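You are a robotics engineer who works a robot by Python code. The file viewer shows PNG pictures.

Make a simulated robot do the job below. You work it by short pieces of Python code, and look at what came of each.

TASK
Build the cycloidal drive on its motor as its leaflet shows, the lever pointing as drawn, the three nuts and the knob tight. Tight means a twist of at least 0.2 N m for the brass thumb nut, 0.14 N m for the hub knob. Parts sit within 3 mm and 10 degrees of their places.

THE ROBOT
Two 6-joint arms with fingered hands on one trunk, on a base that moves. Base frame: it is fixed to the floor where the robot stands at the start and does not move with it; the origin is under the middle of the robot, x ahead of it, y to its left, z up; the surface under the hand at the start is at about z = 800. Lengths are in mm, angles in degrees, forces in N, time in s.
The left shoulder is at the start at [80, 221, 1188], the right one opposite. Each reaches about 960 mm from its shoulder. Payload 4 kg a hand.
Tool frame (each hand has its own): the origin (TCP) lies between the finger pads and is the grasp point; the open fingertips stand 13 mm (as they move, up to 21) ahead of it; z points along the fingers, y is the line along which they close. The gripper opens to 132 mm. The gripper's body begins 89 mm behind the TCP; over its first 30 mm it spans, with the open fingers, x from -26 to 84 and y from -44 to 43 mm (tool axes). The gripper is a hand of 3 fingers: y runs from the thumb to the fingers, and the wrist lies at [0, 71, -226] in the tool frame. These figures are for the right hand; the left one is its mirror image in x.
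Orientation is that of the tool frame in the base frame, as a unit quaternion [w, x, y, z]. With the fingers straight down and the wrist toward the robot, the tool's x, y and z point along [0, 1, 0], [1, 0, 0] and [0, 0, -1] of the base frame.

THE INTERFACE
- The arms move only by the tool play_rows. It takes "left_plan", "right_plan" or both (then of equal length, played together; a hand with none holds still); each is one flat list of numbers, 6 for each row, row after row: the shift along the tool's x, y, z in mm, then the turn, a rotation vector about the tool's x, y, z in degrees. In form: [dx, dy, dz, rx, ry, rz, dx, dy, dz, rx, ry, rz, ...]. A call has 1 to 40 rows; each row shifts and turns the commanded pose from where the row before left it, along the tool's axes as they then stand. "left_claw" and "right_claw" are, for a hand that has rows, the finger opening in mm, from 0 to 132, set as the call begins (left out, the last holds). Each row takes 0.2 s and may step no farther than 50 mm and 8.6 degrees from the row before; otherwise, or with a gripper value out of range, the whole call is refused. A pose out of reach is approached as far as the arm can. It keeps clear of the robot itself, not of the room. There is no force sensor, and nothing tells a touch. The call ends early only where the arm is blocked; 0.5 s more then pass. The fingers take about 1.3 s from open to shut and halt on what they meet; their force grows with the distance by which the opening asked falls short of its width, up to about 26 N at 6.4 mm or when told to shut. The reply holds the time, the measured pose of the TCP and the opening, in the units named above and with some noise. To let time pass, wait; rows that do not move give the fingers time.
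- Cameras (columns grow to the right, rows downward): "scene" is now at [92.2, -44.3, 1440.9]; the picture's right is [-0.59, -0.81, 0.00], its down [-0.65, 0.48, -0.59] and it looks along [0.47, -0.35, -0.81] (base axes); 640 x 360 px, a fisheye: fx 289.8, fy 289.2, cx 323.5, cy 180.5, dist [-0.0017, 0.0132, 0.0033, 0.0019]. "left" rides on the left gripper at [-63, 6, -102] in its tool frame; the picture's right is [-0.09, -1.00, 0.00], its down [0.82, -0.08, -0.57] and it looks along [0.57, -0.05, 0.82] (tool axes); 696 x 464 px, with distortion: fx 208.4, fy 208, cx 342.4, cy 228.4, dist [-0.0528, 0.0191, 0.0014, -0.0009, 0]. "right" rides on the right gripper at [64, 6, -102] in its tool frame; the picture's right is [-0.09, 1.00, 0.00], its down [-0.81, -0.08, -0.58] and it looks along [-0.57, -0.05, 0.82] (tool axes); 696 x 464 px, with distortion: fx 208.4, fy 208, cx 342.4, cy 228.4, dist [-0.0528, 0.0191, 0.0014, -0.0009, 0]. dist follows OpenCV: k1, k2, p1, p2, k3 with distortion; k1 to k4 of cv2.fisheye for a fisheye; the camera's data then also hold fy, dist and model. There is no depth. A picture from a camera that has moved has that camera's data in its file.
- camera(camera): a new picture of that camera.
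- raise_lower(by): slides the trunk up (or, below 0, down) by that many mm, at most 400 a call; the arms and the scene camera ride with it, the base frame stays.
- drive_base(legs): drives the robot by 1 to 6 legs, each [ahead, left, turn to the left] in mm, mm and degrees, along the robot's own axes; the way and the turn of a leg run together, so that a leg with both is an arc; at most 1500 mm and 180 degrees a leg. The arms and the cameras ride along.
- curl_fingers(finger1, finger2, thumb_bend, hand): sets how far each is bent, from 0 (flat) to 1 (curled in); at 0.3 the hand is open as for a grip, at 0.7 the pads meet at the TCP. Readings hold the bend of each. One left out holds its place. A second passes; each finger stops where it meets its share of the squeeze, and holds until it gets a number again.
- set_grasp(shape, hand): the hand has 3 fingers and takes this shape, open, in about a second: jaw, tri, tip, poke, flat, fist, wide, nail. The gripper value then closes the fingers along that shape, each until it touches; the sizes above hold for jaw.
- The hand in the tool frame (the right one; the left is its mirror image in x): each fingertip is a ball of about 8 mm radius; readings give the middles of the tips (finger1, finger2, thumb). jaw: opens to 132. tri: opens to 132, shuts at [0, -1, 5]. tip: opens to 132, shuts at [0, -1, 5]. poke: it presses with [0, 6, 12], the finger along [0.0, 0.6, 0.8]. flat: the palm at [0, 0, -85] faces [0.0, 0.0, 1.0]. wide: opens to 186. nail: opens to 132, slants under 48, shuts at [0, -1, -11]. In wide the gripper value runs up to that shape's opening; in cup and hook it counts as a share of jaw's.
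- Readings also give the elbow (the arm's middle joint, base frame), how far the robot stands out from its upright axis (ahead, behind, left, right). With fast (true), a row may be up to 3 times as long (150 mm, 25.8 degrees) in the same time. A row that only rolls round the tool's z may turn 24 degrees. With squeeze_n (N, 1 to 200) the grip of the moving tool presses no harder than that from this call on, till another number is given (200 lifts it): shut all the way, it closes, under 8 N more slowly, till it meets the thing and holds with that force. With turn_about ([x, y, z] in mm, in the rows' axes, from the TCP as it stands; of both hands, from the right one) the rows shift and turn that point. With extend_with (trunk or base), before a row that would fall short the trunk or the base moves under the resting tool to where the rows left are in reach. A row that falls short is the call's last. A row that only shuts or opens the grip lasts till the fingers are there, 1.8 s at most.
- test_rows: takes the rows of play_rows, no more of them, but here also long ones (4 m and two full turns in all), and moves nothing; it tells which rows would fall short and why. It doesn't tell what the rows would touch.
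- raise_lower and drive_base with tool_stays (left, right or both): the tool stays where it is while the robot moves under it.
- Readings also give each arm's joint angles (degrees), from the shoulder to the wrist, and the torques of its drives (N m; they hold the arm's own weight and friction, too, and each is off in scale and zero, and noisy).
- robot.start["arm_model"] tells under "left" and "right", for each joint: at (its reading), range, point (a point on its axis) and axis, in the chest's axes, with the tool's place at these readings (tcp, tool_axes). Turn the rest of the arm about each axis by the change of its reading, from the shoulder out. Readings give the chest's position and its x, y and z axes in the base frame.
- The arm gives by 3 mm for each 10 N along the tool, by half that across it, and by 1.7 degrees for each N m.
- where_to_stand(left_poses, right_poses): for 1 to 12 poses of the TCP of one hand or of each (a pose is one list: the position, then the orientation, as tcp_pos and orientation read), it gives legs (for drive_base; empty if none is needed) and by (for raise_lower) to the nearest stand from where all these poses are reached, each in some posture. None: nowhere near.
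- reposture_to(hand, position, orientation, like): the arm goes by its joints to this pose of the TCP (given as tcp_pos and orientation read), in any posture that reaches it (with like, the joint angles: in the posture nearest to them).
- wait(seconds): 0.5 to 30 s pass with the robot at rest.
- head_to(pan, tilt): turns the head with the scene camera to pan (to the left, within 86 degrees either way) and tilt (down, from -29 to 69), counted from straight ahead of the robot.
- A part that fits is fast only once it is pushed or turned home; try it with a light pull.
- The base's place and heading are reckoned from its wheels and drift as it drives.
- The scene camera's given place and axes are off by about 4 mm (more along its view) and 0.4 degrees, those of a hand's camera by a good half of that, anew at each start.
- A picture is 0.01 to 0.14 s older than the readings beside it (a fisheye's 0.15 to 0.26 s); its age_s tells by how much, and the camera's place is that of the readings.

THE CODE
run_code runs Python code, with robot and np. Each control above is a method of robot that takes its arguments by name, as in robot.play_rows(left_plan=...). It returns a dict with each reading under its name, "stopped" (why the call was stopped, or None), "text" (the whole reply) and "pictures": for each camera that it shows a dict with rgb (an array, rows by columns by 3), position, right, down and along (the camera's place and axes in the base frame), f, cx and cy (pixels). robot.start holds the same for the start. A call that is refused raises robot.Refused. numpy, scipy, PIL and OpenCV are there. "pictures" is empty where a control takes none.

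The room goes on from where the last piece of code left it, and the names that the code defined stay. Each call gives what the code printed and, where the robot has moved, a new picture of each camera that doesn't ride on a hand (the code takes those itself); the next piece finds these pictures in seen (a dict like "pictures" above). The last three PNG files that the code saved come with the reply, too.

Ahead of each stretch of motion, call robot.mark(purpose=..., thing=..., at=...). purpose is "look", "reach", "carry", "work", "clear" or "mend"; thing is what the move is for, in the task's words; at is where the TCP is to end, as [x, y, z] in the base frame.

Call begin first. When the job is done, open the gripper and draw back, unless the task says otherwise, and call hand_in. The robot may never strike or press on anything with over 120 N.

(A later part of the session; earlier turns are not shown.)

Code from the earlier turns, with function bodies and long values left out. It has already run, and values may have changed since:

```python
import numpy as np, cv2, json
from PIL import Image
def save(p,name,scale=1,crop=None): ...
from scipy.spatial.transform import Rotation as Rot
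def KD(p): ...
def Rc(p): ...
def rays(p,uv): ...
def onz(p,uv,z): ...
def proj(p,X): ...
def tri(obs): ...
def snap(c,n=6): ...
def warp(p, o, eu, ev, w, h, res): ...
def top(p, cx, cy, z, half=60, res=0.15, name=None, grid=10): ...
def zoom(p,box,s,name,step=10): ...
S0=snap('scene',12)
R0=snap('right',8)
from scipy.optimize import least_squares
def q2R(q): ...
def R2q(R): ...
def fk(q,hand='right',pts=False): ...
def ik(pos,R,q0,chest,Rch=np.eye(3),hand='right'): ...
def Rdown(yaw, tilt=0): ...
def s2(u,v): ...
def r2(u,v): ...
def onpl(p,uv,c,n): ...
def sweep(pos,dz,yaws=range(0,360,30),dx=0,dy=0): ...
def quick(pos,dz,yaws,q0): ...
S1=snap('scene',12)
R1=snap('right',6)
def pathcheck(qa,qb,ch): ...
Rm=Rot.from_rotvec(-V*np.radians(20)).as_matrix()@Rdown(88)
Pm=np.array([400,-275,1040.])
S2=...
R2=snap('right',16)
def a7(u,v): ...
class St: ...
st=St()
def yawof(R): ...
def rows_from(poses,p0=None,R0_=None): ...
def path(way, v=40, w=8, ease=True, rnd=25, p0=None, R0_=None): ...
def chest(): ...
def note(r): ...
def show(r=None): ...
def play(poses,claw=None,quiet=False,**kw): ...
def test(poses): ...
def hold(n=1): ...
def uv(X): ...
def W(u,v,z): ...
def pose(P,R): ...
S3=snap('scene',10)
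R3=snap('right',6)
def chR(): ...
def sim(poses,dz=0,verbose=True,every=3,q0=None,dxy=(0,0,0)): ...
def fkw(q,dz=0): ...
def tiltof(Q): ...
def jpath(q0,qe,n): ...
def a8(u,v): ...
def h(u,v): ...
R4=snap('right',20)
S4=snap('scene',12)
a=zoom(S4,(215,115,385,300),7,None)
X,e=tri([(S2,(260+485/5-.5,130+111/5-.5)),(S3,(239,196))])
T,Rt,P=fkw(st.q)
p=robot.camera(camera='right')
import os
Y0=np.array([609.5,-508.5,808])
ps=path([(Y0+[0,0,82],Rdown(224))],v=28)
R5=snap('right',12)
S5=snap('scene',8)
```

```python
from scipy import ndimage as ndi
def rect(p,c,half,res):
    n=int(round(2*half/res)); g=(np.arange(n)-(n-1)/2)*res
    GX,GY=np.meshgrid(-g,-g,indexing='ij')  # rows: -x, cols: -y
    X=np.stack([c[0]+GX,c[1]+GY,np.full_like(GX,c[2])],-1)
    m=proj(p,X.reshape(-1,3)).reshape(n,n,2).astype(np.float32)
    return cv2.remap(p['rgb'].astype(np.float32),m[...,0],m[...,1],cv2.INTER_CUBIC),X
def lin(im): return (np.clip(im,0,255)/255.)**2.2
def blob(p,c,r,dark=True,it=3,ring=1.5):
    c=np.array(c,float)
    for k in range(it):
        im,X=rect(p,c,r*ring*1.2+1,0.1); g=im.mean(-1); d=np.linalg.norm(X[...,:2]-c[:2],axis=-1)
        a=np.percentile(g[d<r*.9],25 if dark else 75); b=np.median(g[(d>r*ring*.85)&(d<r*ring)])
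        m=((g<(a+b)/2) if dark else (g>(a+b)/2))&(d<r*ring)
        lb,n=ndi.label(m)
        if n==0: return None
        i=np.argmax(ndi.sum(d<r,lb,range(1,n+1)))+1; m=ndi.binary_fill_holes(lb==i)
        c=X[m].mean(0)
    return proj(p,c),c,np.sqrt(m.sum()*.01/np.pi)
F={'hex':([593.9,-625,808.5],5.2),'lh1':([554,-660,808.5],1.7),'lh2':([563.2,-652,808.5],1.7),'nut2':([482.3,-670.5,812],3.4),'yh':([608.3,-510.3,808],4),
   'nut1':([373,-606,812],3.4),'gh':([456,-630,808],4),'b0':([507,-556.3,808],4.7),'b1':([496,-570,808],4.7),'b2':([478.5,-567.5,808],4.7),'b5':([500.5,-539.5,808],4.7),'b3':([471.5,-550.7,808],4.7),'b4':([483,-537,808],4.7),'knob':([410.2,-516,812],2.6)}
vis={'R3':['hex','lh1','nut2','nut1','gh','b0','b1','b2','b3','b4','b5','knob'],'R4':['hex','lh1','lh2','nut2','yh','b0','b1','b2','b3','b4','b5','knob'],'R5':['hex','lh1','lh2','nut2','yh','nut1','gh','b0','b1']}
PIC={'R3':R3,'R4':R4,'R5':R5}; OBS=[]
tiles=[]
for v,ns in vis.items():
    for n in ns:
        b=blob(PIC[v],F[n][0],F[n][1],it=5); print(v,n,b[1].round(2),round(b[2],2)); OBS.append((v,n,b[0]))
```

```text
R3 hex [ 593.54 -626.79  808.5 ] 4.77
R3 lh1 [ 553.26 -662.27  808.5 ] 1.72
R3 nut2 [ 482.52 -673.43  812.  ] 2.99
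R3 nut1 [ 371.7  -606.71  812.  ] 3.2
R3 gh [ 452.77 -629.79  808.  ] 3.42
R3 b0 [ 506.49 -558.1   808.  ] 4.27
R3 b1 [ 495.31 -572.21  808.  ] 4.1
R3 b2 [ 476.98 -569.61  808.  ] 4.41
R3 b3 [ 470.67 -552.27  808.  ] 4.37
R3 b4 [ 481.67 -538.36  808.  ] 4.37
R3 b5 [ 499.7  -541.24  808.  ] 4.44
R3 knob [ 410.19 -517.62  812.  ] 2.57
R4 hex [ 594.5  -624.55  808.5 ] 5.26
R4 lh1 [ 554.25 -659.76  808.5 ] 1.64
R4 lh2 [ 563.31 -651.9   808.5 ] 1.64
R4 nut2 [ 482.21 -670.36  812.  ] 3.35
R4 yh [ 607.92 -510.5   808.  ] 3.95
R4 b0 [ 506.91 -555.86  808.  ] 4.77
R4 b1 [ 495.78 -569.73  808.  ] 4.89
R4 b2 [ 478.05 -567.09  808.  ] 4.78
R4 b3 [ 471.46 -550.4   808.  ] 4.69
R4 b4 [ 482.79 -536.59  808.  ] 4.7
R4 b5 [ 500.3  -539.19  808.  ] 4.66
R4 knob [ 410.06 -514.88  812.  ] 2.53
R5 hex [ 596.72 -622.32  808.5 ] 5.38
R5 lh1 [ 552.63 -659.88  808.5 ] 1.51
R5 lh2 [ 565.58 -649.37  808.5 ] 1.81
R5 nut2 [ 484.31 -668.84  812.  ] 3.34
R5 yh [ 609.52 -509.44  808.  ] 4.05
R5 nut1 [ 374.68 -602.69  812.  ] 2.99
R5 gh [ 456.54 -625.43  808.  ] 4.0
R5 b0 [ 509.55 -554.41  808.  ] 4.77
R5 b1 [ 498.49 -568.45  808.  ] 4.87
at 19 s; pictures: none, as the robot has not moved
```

```python
OBS=[o for o in OBS if not (o[0]=='R5' and o[1]=='lh1')]
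def corr(p,m,e=None):
    # m: mount error (camera axes: 3 mm, 3 deg); e: pose noise (base axes)
    R=Rc(p); q=dict(p); pos=np.array(p['position'],float)+R@m[:3]; R=R@Rot.from_rotvec(np.radians(m[3:6])).as_matrix()
    if e is not None: pos=pos+e[:3]; R=Rot.from_rotvec(np.radians(e[3:6])).as_matrix()@R
    q['position']=pos; q['right'],q['down'],q['along']=R.T; return q
def BA(OBS,PIC,F,groups=(),sp=.6,sr=.12,verbose=True,m0=np.zeros(6),sm=np.array([1.6,1.6,2.5,.2,.2,.2])):
    vs=sorted({o[0] for o in OBS}); ns=sorted({o[1] for o in OBS})
    x0=np.r_[m0,np.zeros(6*len(vs)),np.concatenate([F[n][0] for n in ns])]
    byv={v:[(ns.index(o[1]),o[2]) for o in OBS if o[0]==v] for v in vs}
    def f(x):
        m=x[:6]; E=x[6:6+6*len(vs)].reshape(-1,6); X=x[6+6*len(vs):].reshape(-1,3); r=[(m-m0)/sm,(E/[sp,sp,sp,sr,sr,sr]).ravel()]
        for i,v in enumerate(vs):
            idx=[a for a,b in byv[v]]; r.append(((proj(corr(PIC[v],m,E[i]),X[idx])-np.array([b for a,b in byv[v]]))/.2).ravel())
        for g in groups:
            z=X[[ns.index(n) for n in g if n in ns],2]; r.append((z-z.mean())/.1)
        return np.concatenate(r)
    s=least_squares(f,x0,loss='soft_l1',f_scale=2); x=s.x; C=np.linalg.pinv(s.jac.T@s.jac); sd=np.sqrt(np.diag(C))
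    X=dict(zip(ns,x[6+6*len(vs):].reshape(-1,3))); E=dict(zip(vs,x[6:6+6*len(vs)].reshape(-1,6)))
    if verbose:
        print('mount',x[:6],'sd',sd[:6],'rms',np.sqrt(np.mean(s.fun**2)))
        for v in vs: print(v,E[v])
        for i,n in enumerate(ns): print(n,X[n],sd[6+6*len(vs)+3*i:][:3])
    return x[:6],E,X
G=[['b0','b1','b2','b3','b4','b5'],['hex','lh1','lh2'],['nut1','nut2'],['yh','gh']]
MT,E,XF=BA(OBS,PIC,F,G)
for v,lg in (('R5',None),): print(st.R.T@(R5['position']-st.p))
P5=corr(R5,MT,E['R5']); y=XF['yh']
a=top(P5,y[0],y[1],y[2],half=16,res=0.05,grid=2); g=XF['gh']; b=top(P5,g[0],g[1],g[2],half=16,res=0.05,grid=2)
Image.fromarray(np.hstack([a,b])).save('a.png')
zoom(R5,(270,150,430,250),8,'b.png')
```

```text
mount [ 0.44 -0.72 -2.    0.03  0.03 -0.  ] sd [0.94 1.51 1.9  0.12 0.14 0.16] rms 0.23506344916267488
R3 [-0.04  0.1  -0.01  0.01  0.02  0.02]
R4 [ 0.2  -0.09 -0.16 -0.02 -0.04 -0.01]
R5 [-0.16 -0.01  0.18  0.01  0.05 -0.01]
b0 [ 506.99 -556.16  805.7 ] [0.75 0.67 2.27]
b1 [ 495.7  -570.41  805.71] [0.72 0.68 2.26]
b2 [ 477.59 -567.71  805.7 ] [0.7  0.7  2.26]
b3 [ 470.96 -550.57  805.7 ] [0.69 0.68 2.26]
b4 [ 482.33 -536.52  805.68] [0.72 0.68 2.26]
b5 [ 500.2 -539.3  805.7] [0.76 0.69 2.27]
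gh [ 452.97 -628.6   805.83] [0.71 0.81 2.28]
hex [ 595.84 -625.63  805.59] [1.09 0.92 2.27]
knob [ 409.39 -515.6   810.83] [0.68 0.68 2.27]
lh1 [ 554.9  -661.41  805.59] [0.97 1.   2.27]
lh2 [ 564.02 -653.36  805.59] [0.99 0.97 2.26]
nut1 [ 370.73 -605.2   810.81] [0.72 0.78 2.27]
nut2 [ 482.16 -672.34  810.81] [0.76 0.98 2.27]
yh [ 609.17 -510.26  805.83] [1.14 0.83 2.28]
[  63.73    4.83 -100.8 ]
at 19 s; pictures: a.png, b.png
```

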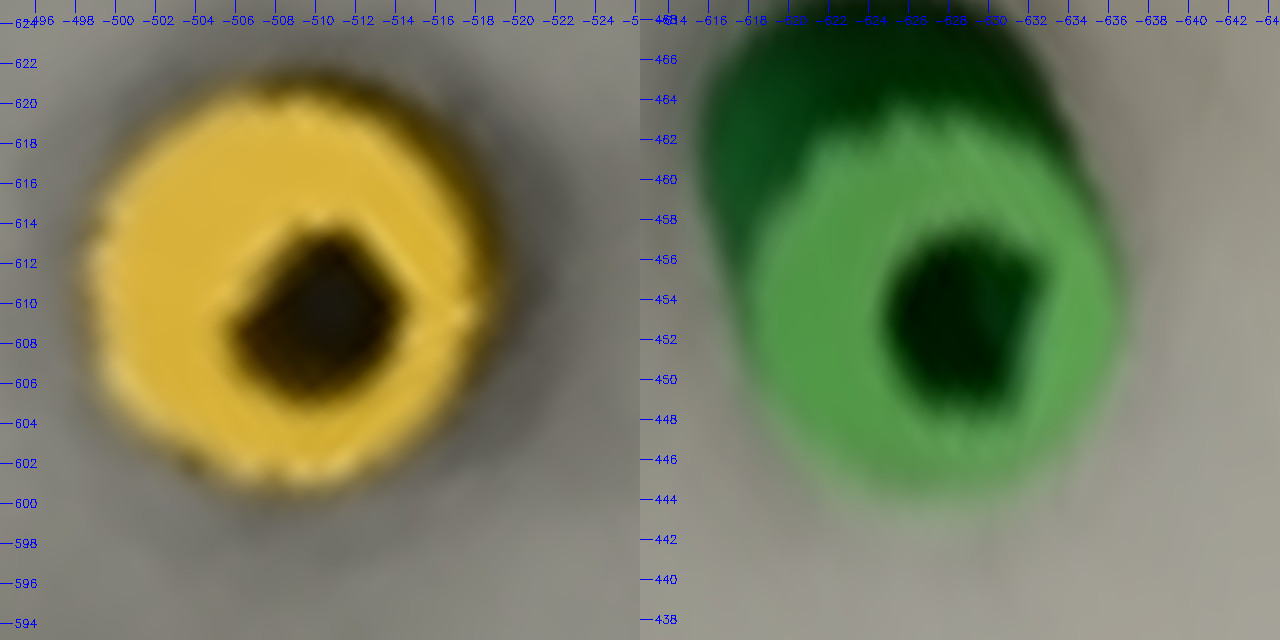

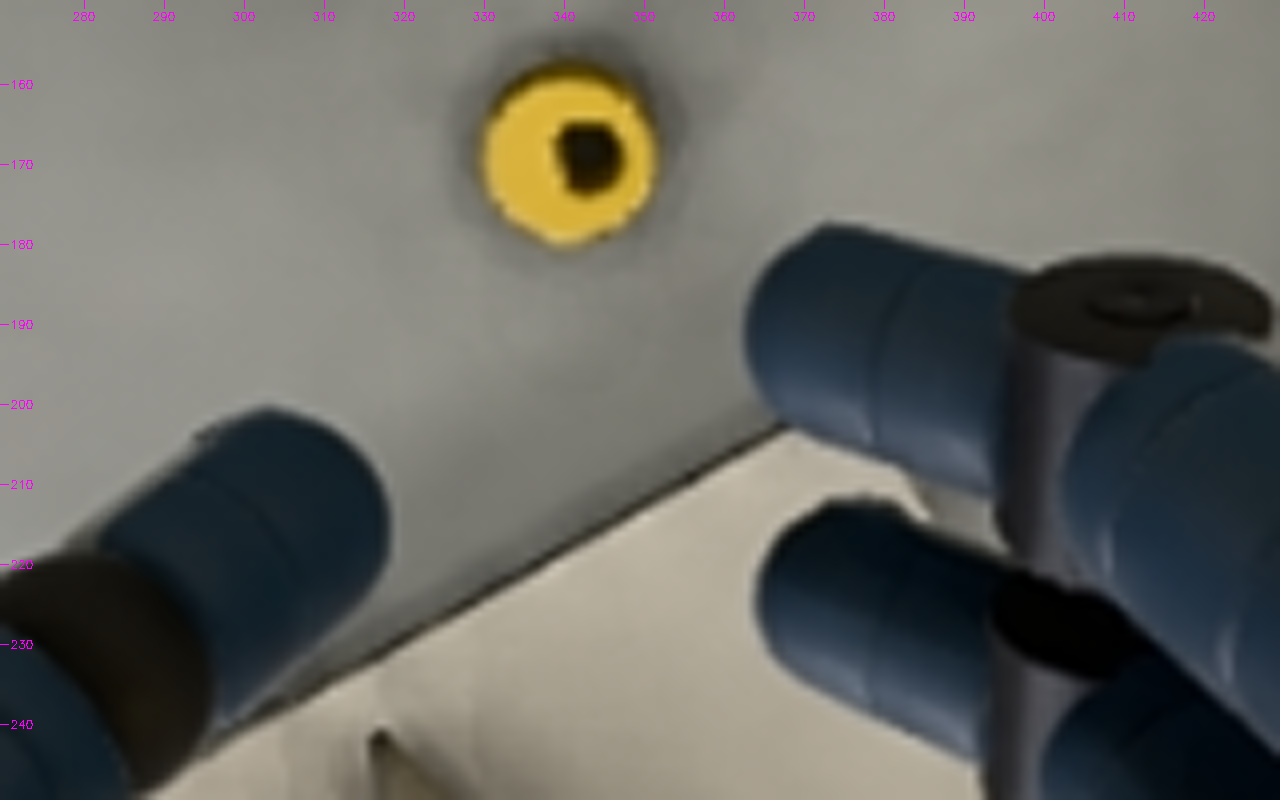

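```python
MR=np.mean([[[-0.0947,-0.8137,-0.5735],[0.9955,-0.0794,-0.0518],[-0.0033,-0.5758,0.8176]],[[-0.0923,-0.8146,-0.5726],[0.9957,-0.0748,-0.054],[0.0011,-0.5751,0.8181]],[[-0.0953,-0.8142,-0.5727],[0.9954,-0.0782,-0.0545],[-0.0004,-0.5753,0.8179]],[[-0.0916,-0.8152,-0.5719],[0.9958,-0.0737,-0.0544],[0.0022,-0.5745,0.8185]]],0)
u_,s_,vt=np.linalg.svd(MR); MR=u_@vt
def toolcam(p,mp=np.array([63.5,6,-102.]),mr=None):
    q=dict(p); q['position']=np.array(mp,float); q['right'],q['down'],q['along']=(MR if mr is None else mr).T; return q
def ballpts(p,c,r=8,n=60):
    d=np.array(c)-p['position']; L=np.linalg.norm(d); d/=L; a=np.cross(d,[0,1,0.1]); a/=np.linalg.norm(a); b=np.cross(d,a)
    t=np.linspace(0,2*np.pi,n); rr=r*np.sqrt(1-r*r/L/L)
    return proj(p,np.array(c)-d*r*r/L+rr*(np.outer(np.cos(t),a)+np.outer(np.sin(t),b)))
def drawpts(im,box,s,pts,col=(255,0,0),closed=False,dots=True):
    P=(np.array(pts)-box[:2]+.5)*s-.5
    if dots:
        for x,y in P: cv2.circle(im,(int(round(x)),int(round(y))),1,col,-1)
    else: cv2.polylines(im,[np.round(P*16).astype(np.int32)],closed,col,1,cv2.LINE_AA,4)
ims=[]
for p,tips,box,s in ((R5,st.r['right_fingertips'],(270,165,430,245),8),(R4,st.log[1]['right_fingertips'],(260,165,420,245),8)):
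    im=zoom(p,box,s,None); im=(255*(im/255.)**.6).astype(np.uint8)
    for t in tips: drawpts(im,np.array(box),s,ballpts(toolcam(p),t))
    ims.append(im)
Image.fromarray(np.vstack(ims)).save('a.png')
ims=[]
for box in ((195,195,255,245),(440,160,500,210)):
    im=zoom(R3,box,10,None); im=(255*(im/255.)**.6).astype(np.uint8)
    for t in st.log[0]['right_fingertips']: drawpts(im,np.array(box),10,ballpts(toolcam(R3),t))
    ims.append(im)
Image.fromarray(np.hstack(ims)).save('b.png')
```

```text
at 19 s; pictures: a.png, b.png
```

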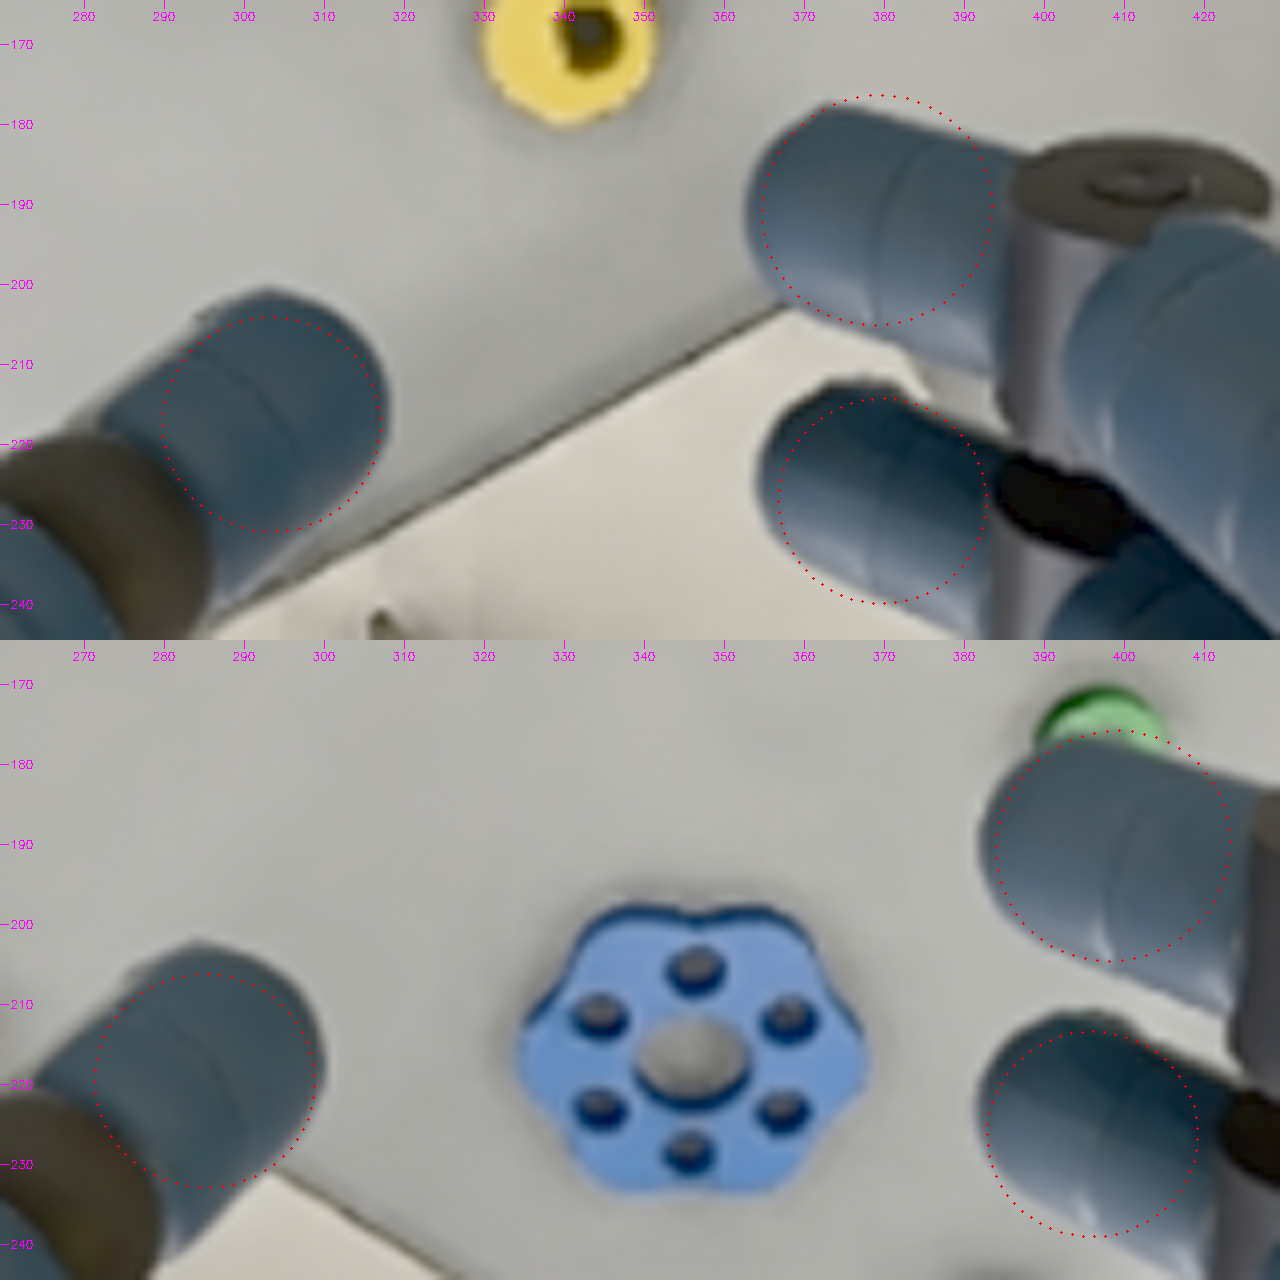

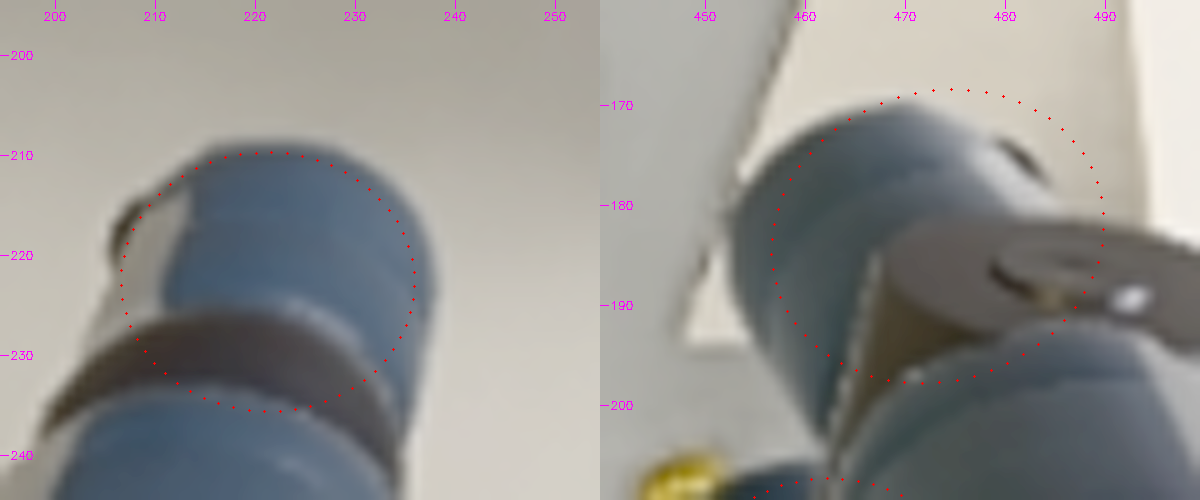

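```python
def trunk(by,stay=None):
    a=dict(by=float(by))
    if stay: a['tool_stays']=stay
    r=robot.raise_lower(**a); note(r)
    if stay not in ('right','both'): st.p=st.p+[0,0,by]
    show(); return r
trunk(-42)
R6=snap('right',12); save(R6,'a.png',2); print(st.r['left_tcp_pos'])
S6=snap('scene',8); zoom(S6,(195,130,345,260),7,'b.png')
```

```text
t 20.1 stop None tcp [ 610.5 -507.   847.3] d [ 1.   1.5 -0.7] drot [-0.06  0.15 -0.01] yaw 224.0 w 26.7 q [-6.5, 32.3, 0.0, 50.9, 36.2, -63.0, 113.6] tau [0.87, 19.64, 0.44, 5.92, 0.5, 0.23, -0.06] chest [-3.7, -207.4, 1449.0]
[393.6, 114.1, 887.2]
at 20 s; pictures: scene, a.png, b.png
```

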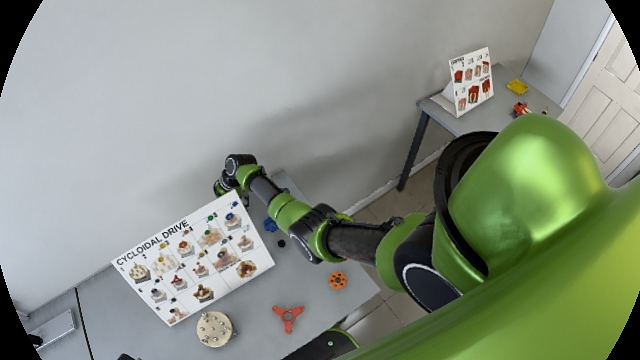

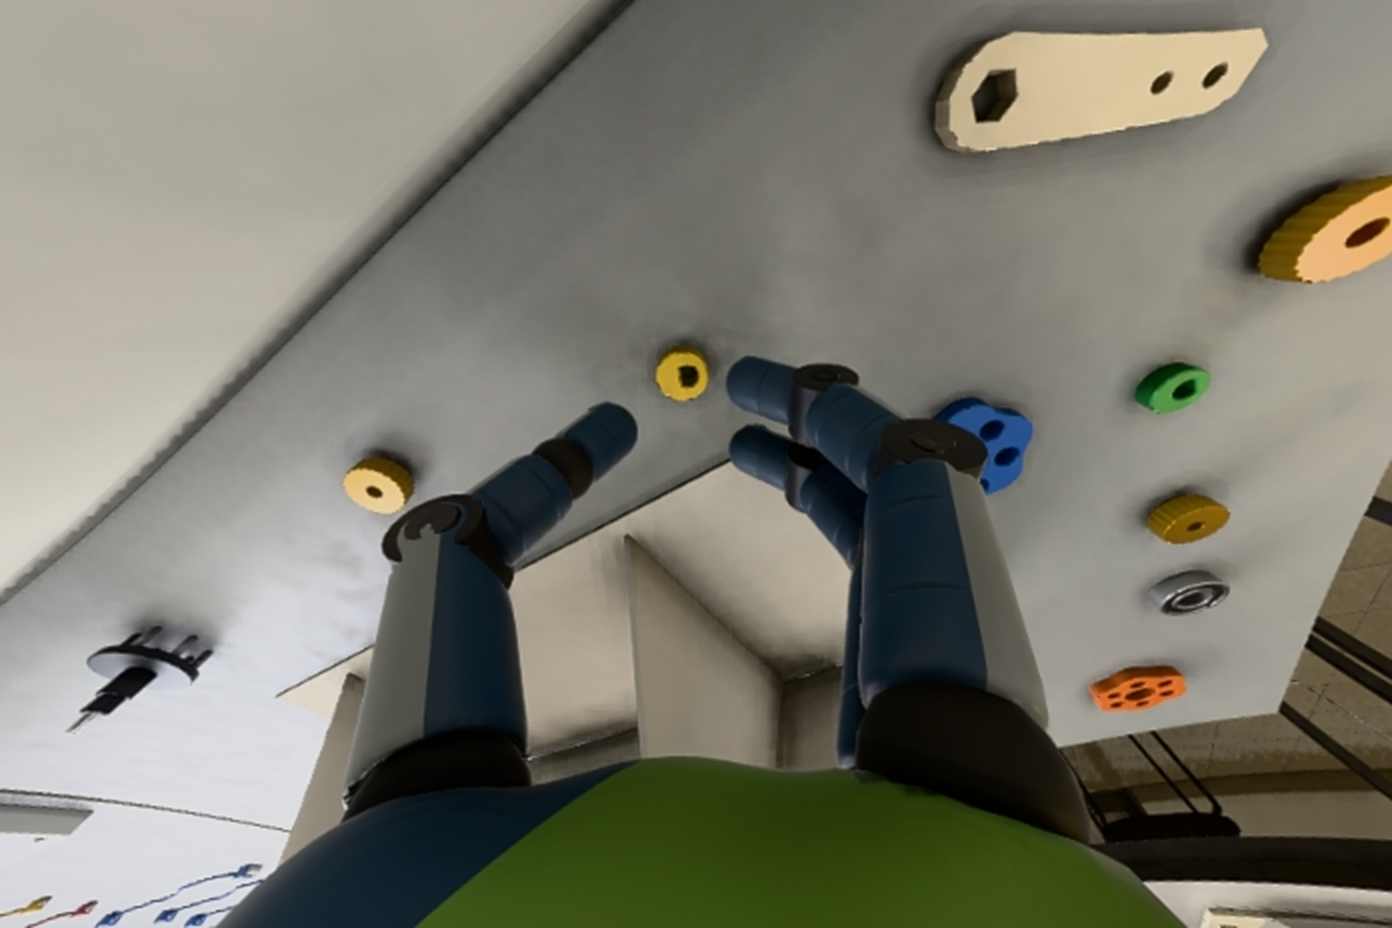

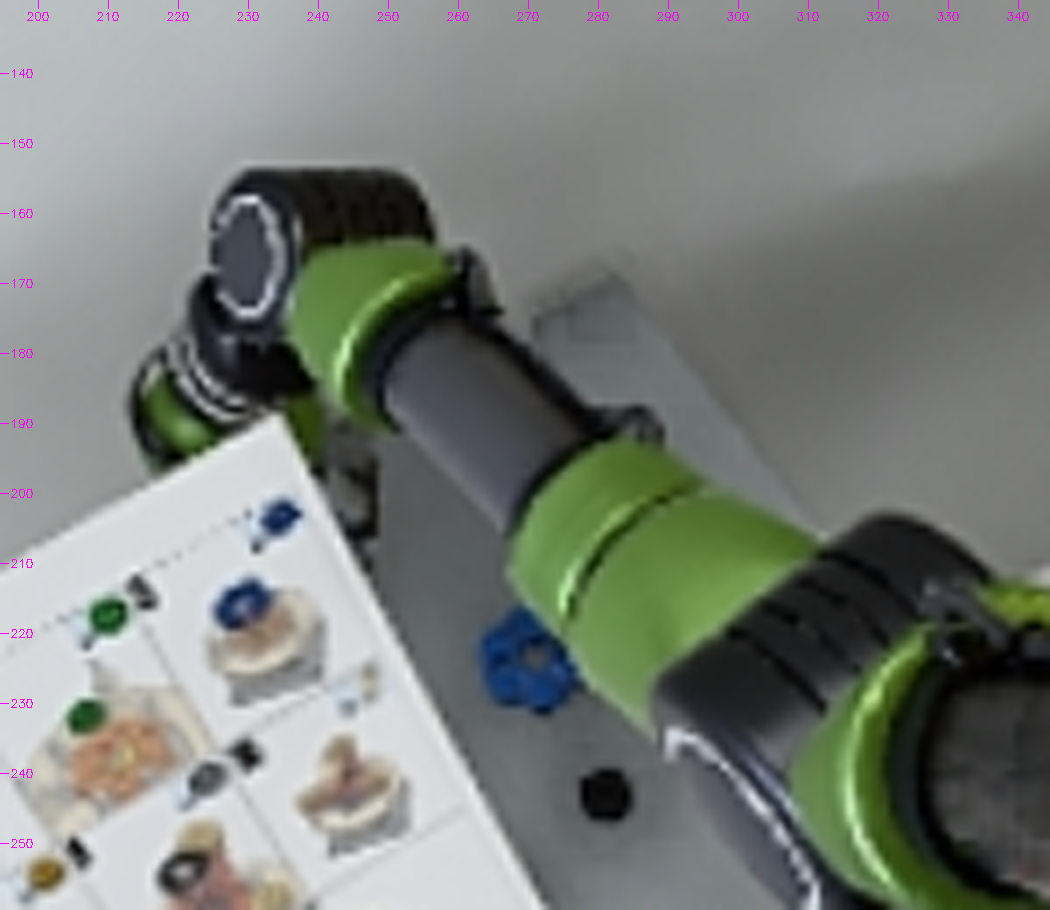

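```python
def samp(p,uvs):
    uvs=np.asarray(uvs,np.float32); return cv2.remap(p['rgb'].astype(np.float32),uvs[...,0],uvs[...,1],cv2.INTER_CUBIC)
def circ(c,r,n=48,a0=0,a1=360,sgn=1):
    t=np.radians(np.linspace(a0,a1,n,endpoint=False)+(a1-a0)/n/2); N=np.c_[np.cos(t),np.sin(t),0*t]
    return np.array(c)+r*N,sgn*N
def seg(a,b,nrm,n=8):
    s=(np.arange(n)+.5)/n; return np.array(a)+np.outer(s,np.array(b)-np.array(a)),np.tile(nrm,(n,1))
def cat(*L): return np.vstack([a for a,b in L]),np.vstack([b for a,b in L])
def hd(a): a=np.radians(a); return np.array([np.cos(a),np.sin(a),0])
def pixn(p,X,N):
    u=proj(p,X); Tn=np.cross([0,0,1.],N); t=proj(p,X+.2*Tn)-u; t/=np.linalg.norm(t,axis=1,keepdims=True)
    n=np.c_[t[:,1],-t[:,0]]; s=np.sign(((proj(p,X+.2*N)-u)*n).sum(1)); return u,n*s[:,None]
def edges(p,X,N,wpx=2.2,minc=25,ref=None,tol=45):
    u,n=pixn(p,X,N); s=np.linspace(-wpx,wpx,25)
    pr=samp(p,u[:,None]+s[None,:,None]*n[:,None]); out=np.full(len(u),np.nan)
    for i in range(len(u)):
        a=pr[i,:3].mean(0)
        if ref is not None and np.linalg.norm(a-ref)>tol: continue
        d=np.linalg.norm(pr[i]-a,axis=1); g=np.gradient(ndi.gaussian_filter1d(d,1.0)); 
        if d.max()<minc: continue
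        k0=np.argmax(g>0.55*g.max()); k=k0
        while k+1<len(g) and g[k+1]>=g[k]: k+=1
        if 1<k<len(s)-2:
            lo,hi=max(k-5,0),min(k+6,len(s)); half=(d[lo]+d[lo:hi].max())/2
            j=lo+np.argmax(d[lo:hi]>=half); 
            if j>0: out[i]=s[j-1]+(s[j]-s[j-1])*(half-d[j-1])/(d[j]-d[j-1]+1e-9)
    return u+out[:,None]*n,n
def fit(p,model,x0,free=None,wpx=(3,2.2,2.2),prior=None,ref='auto',tol=45,minc=25,name=None,s=10,pad=8,quiet=False):
    x=np.array(x0,float); free=list(range(len(x))) if free is None else free
    for w in wpx:
        X,N=model(x); rf=ref
        if isinstance(ref,str):
            u,n=pixn(p,X,N); rf=np.median(samp(p,(u-w*n)[None])[0],0)
        E,n=edges(p,X,N,w,minc,rf,tol); ok=~np.isnan(E[:,0])
        def f(y):
            z=x.copy(); z[free]=y; r=((proj(p,model(z)[0])-E)*n).sum(1)[ok]/.2
            if prior: r=np.r_[r,[(z[k]-m)/sd for k,(m,sd) in prior.items()]]
            return r
        so=least_squares(f,x[free],loss='cauchy',f_scale=1.5); x[free]=so.x
    sd=np.sqrt(np.diag(np.linalg.pinv(so.jac.T@so.jac)))
    if not quiet: print('fit',x.round(2),'sd',sd.round(2),'n',ok.sum(),'/',len(ok),'med',round(float(np.median(np.abs(so.fun)))*.2,2))
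    fit.E=E[ok]; fit.n=n[ok]; fit.ok=ok
    u=proj(p,model(x)[0]); box=np.r_[np.maximum(np.floor(u.min(0))-pad,0),np.minimum(np.ceil(u.max(0))+pad,p['rgb'].shape[1::-1])].astype(int)
    s=min(s,int(1300/max(box[2]-box[0],box[3]-box[1]))); im=zoom(p,tuple(box),s,None); drawpts(im,box,s,u,(255,0,0)); drawpts(im,box,s,E[ok],(0,255,255)); fit.im=im
    if name: Image.fromarray(im).save(name)
    return x
def cam_model(sign):
    # x: centre xyz, flat heading, R, ecc, hole r, flat distance ; sign +1: thick side at the flat
    def m(x):
        c=x[:3]; d=hd(x[3]); hc=c-sign*x[5]*d; r,fl=x[6],x[7]; al=np.degrees(np.arccos(min(fl/r,.99))); hw=np.sqrt(max(r*r-fl*fl,.1))*.7; t=np.cross([0,0,1],d)
        return cat(circ(c,x[4],60),circ(hc,r,24,x[3]+al+8,x[3]+360-al-8,-1),seg(hc+fl*d-hw*t,hc+fl*d+hw*t,-d,10))
    return m
P6=corr(R6,MT); P5=corr(R5,MT)
for P_,nm in((P5,'a.png'),(P6,'b.png')):
    xy=fit(P_,cam_model(1),[610.7,-508.3,805.8,52,9.7,2.2,4.4,3.2],free=[0,1,3,4,5,6,7],name=nm,s=20,wpx=(2.5,2,2))
print(st.R.T@(R6['position']-st.p))
```

```text
fit [ 611.01 -508.37  805.8    51.35    9.54    2.12    4.35    3.38] sd [0.05 0.05 2.17 0.04 0.1  0.05 0.12] n 94 / 94 med 0.13
fit [ 610.95 -508.36  805.8    38.64    9.6     1.68    4.56    2.91] sd [0.05 0.05 1.84 0.04 0.1  0.06 0.11] n 94 / 94 med 0.19
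[  62.89    4.84 -100.4 ]
at 20 s; pictures: a.png, b.png
```

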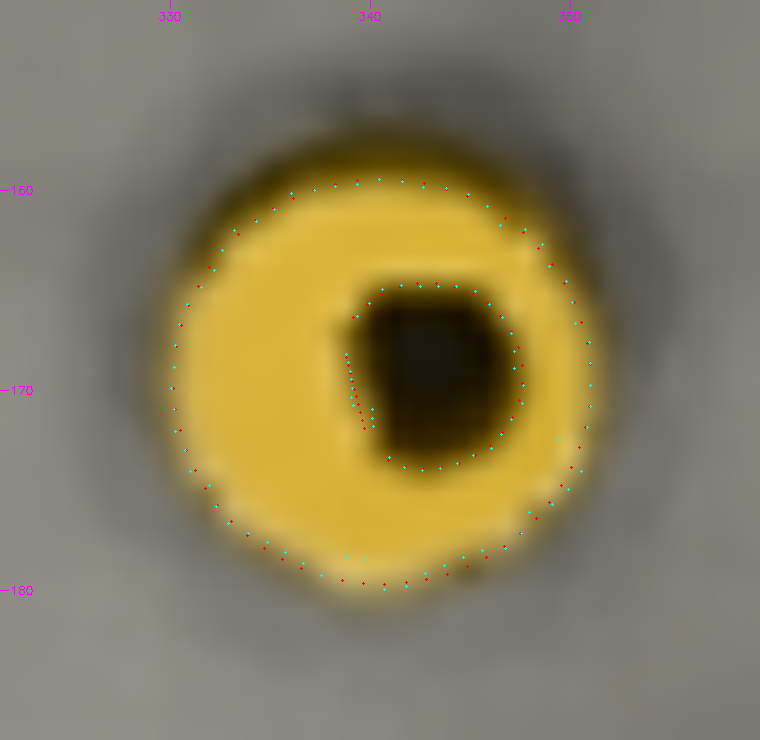

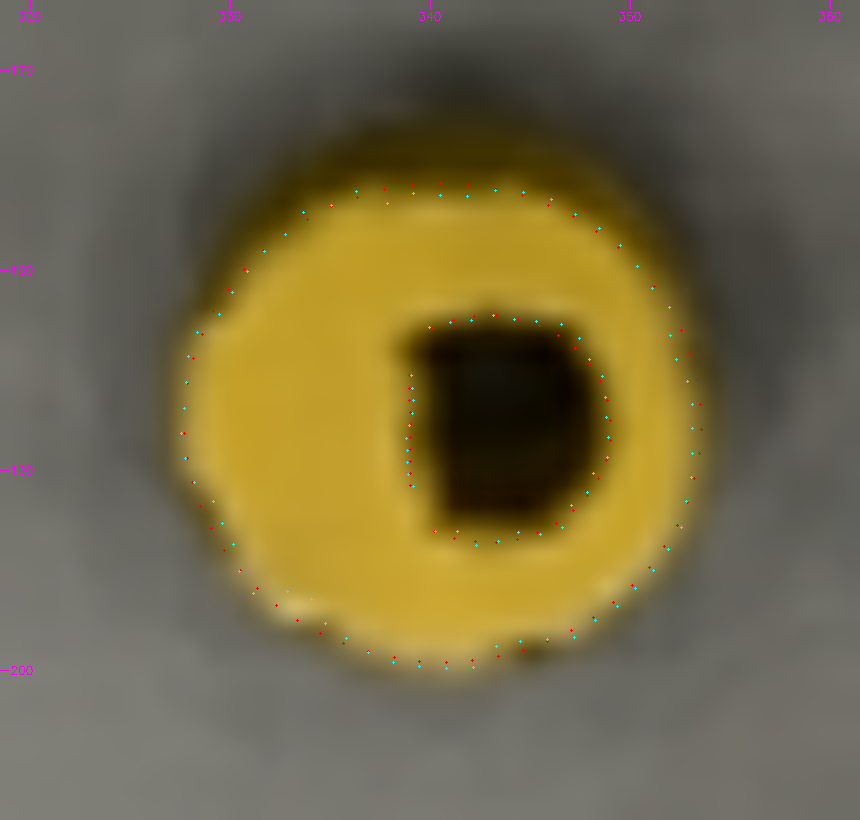

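```python
st.p=st.p+[0.8,1.0,-0.7]
Pg=np.array([611,-508.4,0])-2*st.R[:,1]
ps=path([([Pg[0],Pg[1],817.5],st.R)],v=10); print(test(ps)[:60])
play(ps)
R7=snap('right',12); zoom(R7,(270,150,430,260),8,'a.png'); print(st.r['right_fingertips'],st.r['right_bend'])
P7=corr(R7,MT); print(st.R.T@(R7['position']-st.p))
xy=fit(P7,cam_model(1),[611,-508.4,805.8,46,9.6,2,4.4,3.2],free=[0,1,3,4,5,6,7],name='b.png',s=20,wpx=(2.5,2,2))
```

```text
every row is in reach
right fingertips at the last pose, as 
t 21.2 stop None tcp [ 611.7 -506.3  817.6] d [-0.7  0.7  0.1] drot [-0.06  0.15 -0.05] yaw 223.9 w 26.7 q [-6.6, 35.1, 0.0, 41.1, 38.7, -57.4, 108.7] tau [0.38, 19.68, 0.51, 5.81, 0.47, 0.13, -0.03] chest [-3.3, -208.3, 1448.9]
[[11.8, 21.9, 5.9], [-12.5, 22.3, 4.8], [-0.3, -23.3, 3.5]] [0.62, 0.62, 0.62]
[  61.4     6.94 -101.9 ]
code30:51: RuntimeWarning: invalid value encountered in arccos
  c=x[:3]; d=hd(x[3]); hc=c-sign*x[5]*d; r,fl=x[6],x[7]; al=np.degrees(np.arccos(min(fl/r,.99))); hw=np.sqrt(max(r*r-fl*fl,.1))*.7; t=np.cross([0,0,1],d)
fit [ 608.94 -506.96  805.8    53.51    9.52    1.55    4.81    2.53] sd [0.04 0.05 1.19 0.03 0.15 0.1  0.16] n 94 / 94 med 0.26
at 21 s; pictures: scene, a.png, b.png
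```

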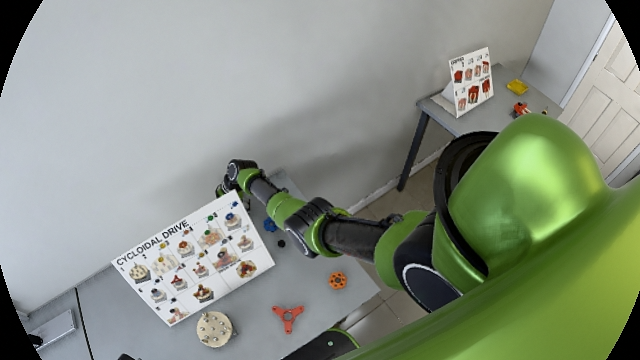

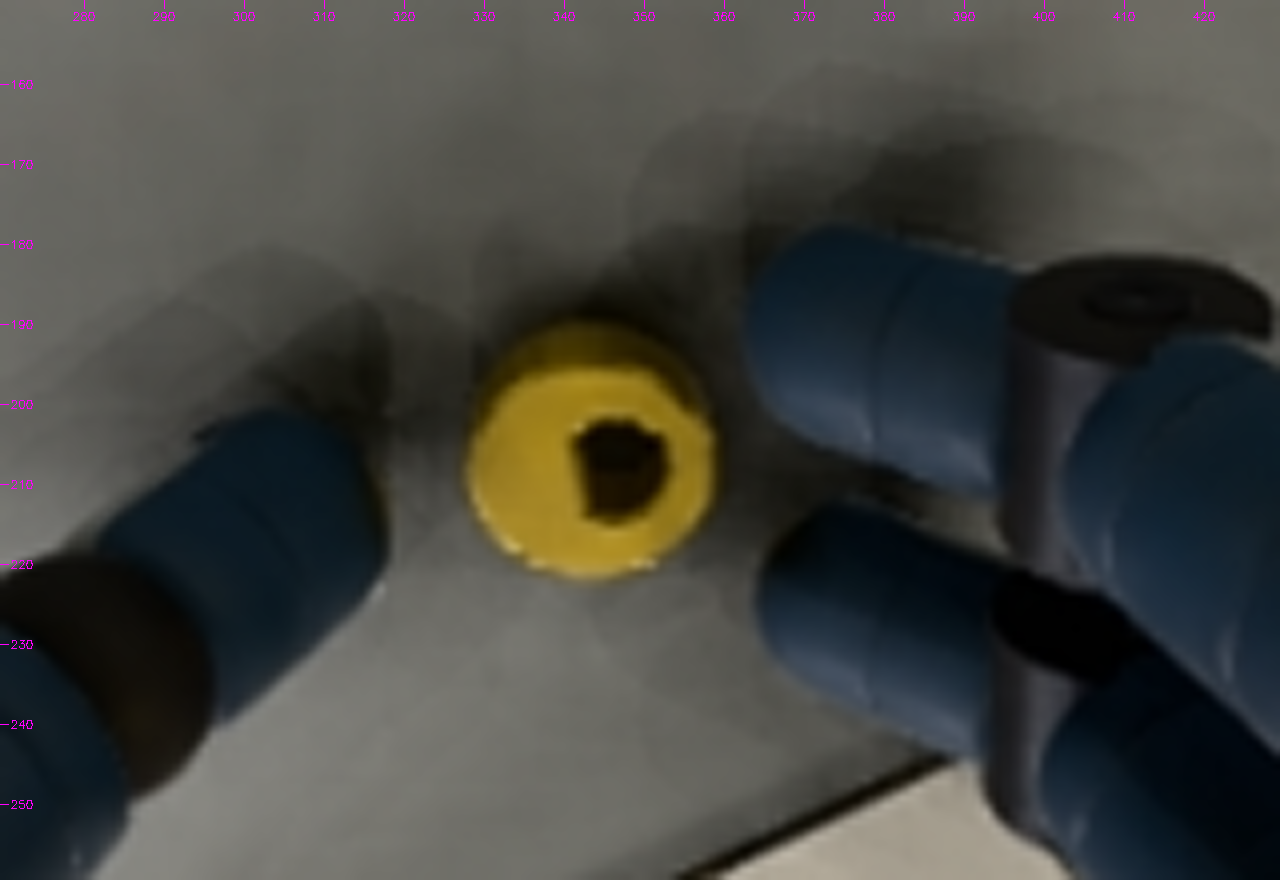

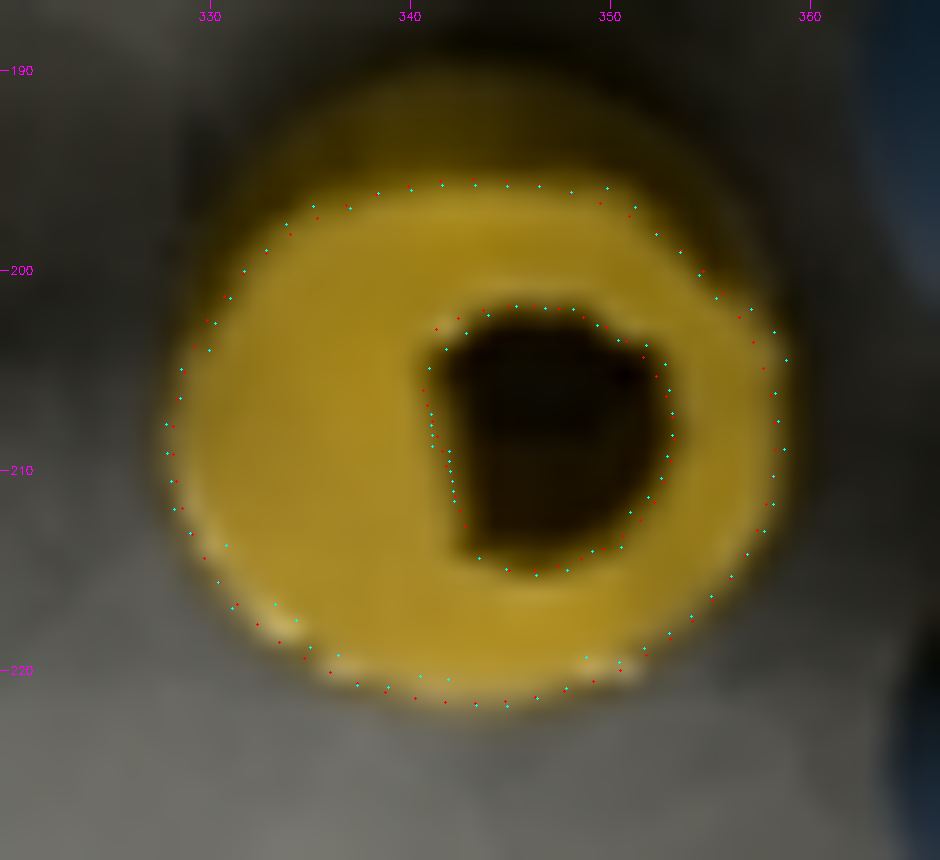

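```python
MP=np.array([63.2,5.8,-101.6])
def tc(p): return corr(toolcam(p,MP),MT)       # camera in the tool frame
def wc(p,P=None,R=None):                        # camera from the commanded pose
    P=st.p if P is None else P; R=st.R if R is None else R
    q=tc(p); q['position']=P+R@q['position']
    for k in('right','down','along'): q[k]=R@q[k]
    return q
def mv(d,n=1,claw=None,**kw):
    d=np.array(d,float); p0=st.p.copy(); return play([(p0+d*(i+1)/n,st.R.copy()) for i in range(n)],claw,**kw)
x7=fit(wc(R7),cam_model(1),[611,-508.4,805.8,50,9.55,2,4.45,3.1],free=[0,1,3]); print(st.R.T@(x7[:3]-st.p))
mv([0,0,-4],2); print(st.r['right_fingertips'],st.r['right_bend'])
R8=snap('right',10); x8=fit(wc(R8),cam_model(1),x7,free=[0,1,3]); print(st.R.T@(x8[:3]-st.p))
zoom(R8,(270,150,430,260),8,'a.png')
```

```text
fit [ 611.5  -507.39  805.8    53.17    9.55    2.      4.45    3.1 ] sd [0.04 0.05 1.69] n 94 / 94 med 0.33
[-0.38  0.94 11.7 ]
t 21.9 stop None tcp [ 612.6 -506.4  814. ] d [0.2 0.6 0.5] drot [-0.21  0.09 -0.01] yaw 224.0 w 26.5 q [-6.7, 35.8, 0.0, 39.2, 39.1, -56.4, 107.8] tau [-0.07, 18.53, 0.35, 4.46, 0.43, -0.01, 0.03] chest [-4.6, -208.4, 1448.6]
[[11.8, 21.9, 5.9], [-12.5, 22.3, 4.8], [0.0, -21.7, 4.2]] [0.62, 0.62, 0.62]
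fit [ 610.83 -507.92  805.8    42.03    9.55    2.      4.45    3.1 ] sd [0.03 0.04 1.63] n 94 / 94 med 0.22
[-0.47  1.79  7.7 ]
at 22 s; pictures: scene, a.png
```

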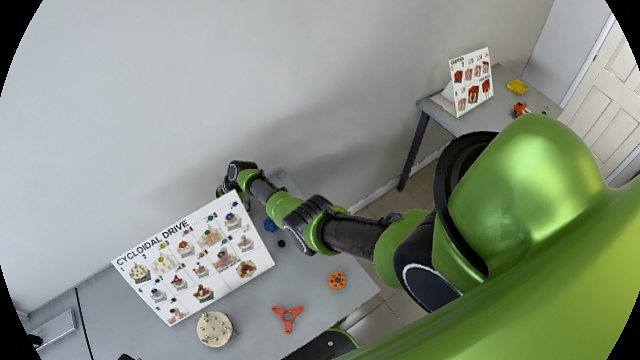

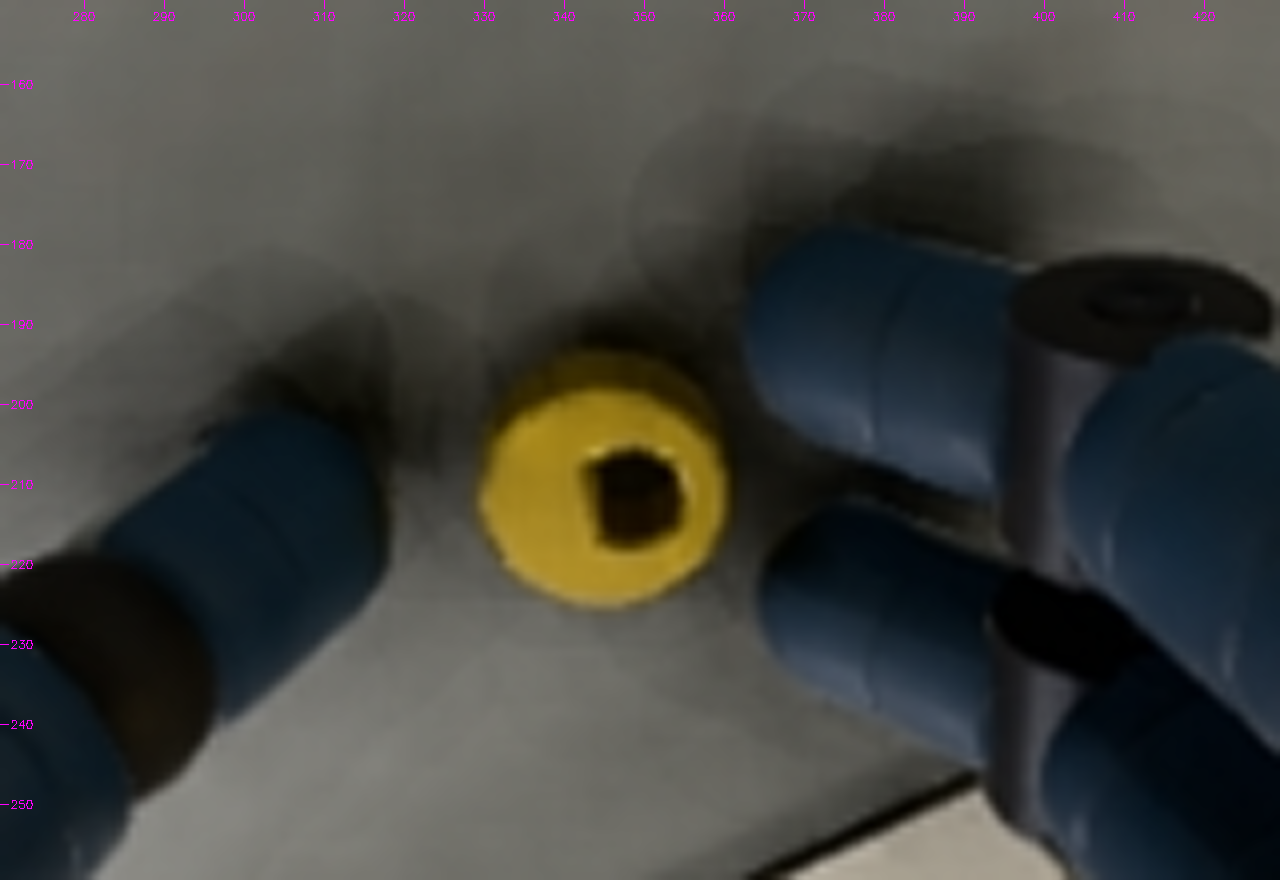

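```python
play(hold(1),claw=0,squeeze_n=10); print(st.r['right_fingertips'],st.r['right_bend'])
R9=snap('right',10); zoom(R9,(270,150,430,260),8,'a.png')
```

```text
t 22.7 stop None tcp [ 612.8 -506.   814.2] d [0.4 1.  0.7] drot [-0.21  0.09 -0.01] yaw 224.0 w 11.1 q [-6.7, 35.8, 0.0, 39.2, 39.1, -56.4, 107.8] tau [0.74, 17.45, 0.48, 4.88, 0.2, -0.04, 0.03] chest [-4.6, -208.3, 1448.6]
[[12.7, 14.2, 6.1], [-12.1, 14.8, 5.8], [0.0, -15.2, 3.8]] [0.66, 0.66, 0.66]
at 23 s; pictures: scene, a.png
```

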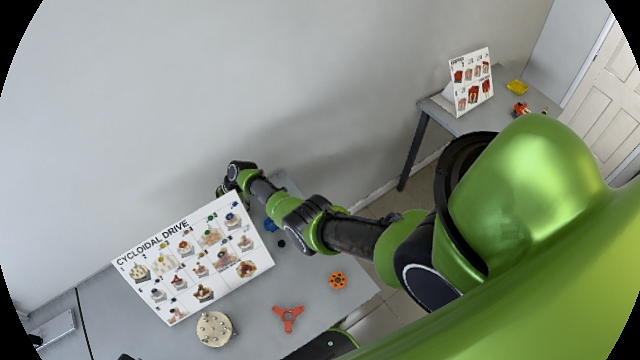

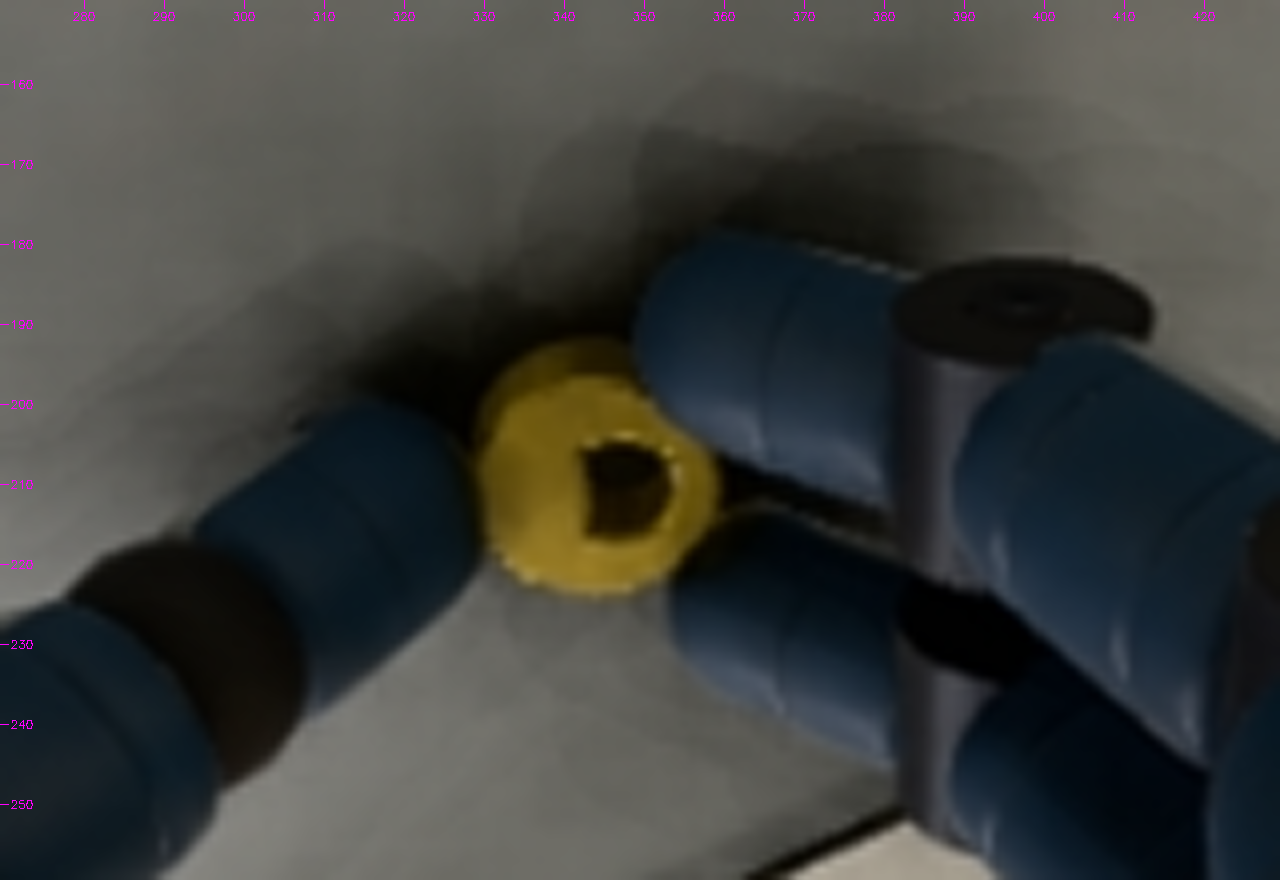

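```python
robot.mark(purpose='carry',thing='yellow cam',at=[378,-154,866])
play(path([(st.p+[0,0,24],st.R)],v=7))
R10=snap('right',10); zoom(R10,(270,150,430,260),8,'a.png'); print(st.r['right_fingertips'],st.r['right_bend'])
```

```text
t 24.3 stop None tcp [ 611.7 -506.7  838.2] d [-0.7  0.3  0.7] drot [-0.06  0.15 -0.01] yaw 224.0 w 6.0 q [-6.6, 33.4, 0.0, 47.5, 36.9, -61.2, 112.1] tau [0.67, 19.79, 0.51, 5.9, 0.39, 0.16, -0.03] chest [-4.2, -208.4, 1448.5]
[[11.9, 6.8, 4.6], [-12.5, 9.4, 5.1], [-0.1, -8.6, 2.6]] [0.71, 0.7, 0.69]
at 24 s; pictures: scene, a.png
```

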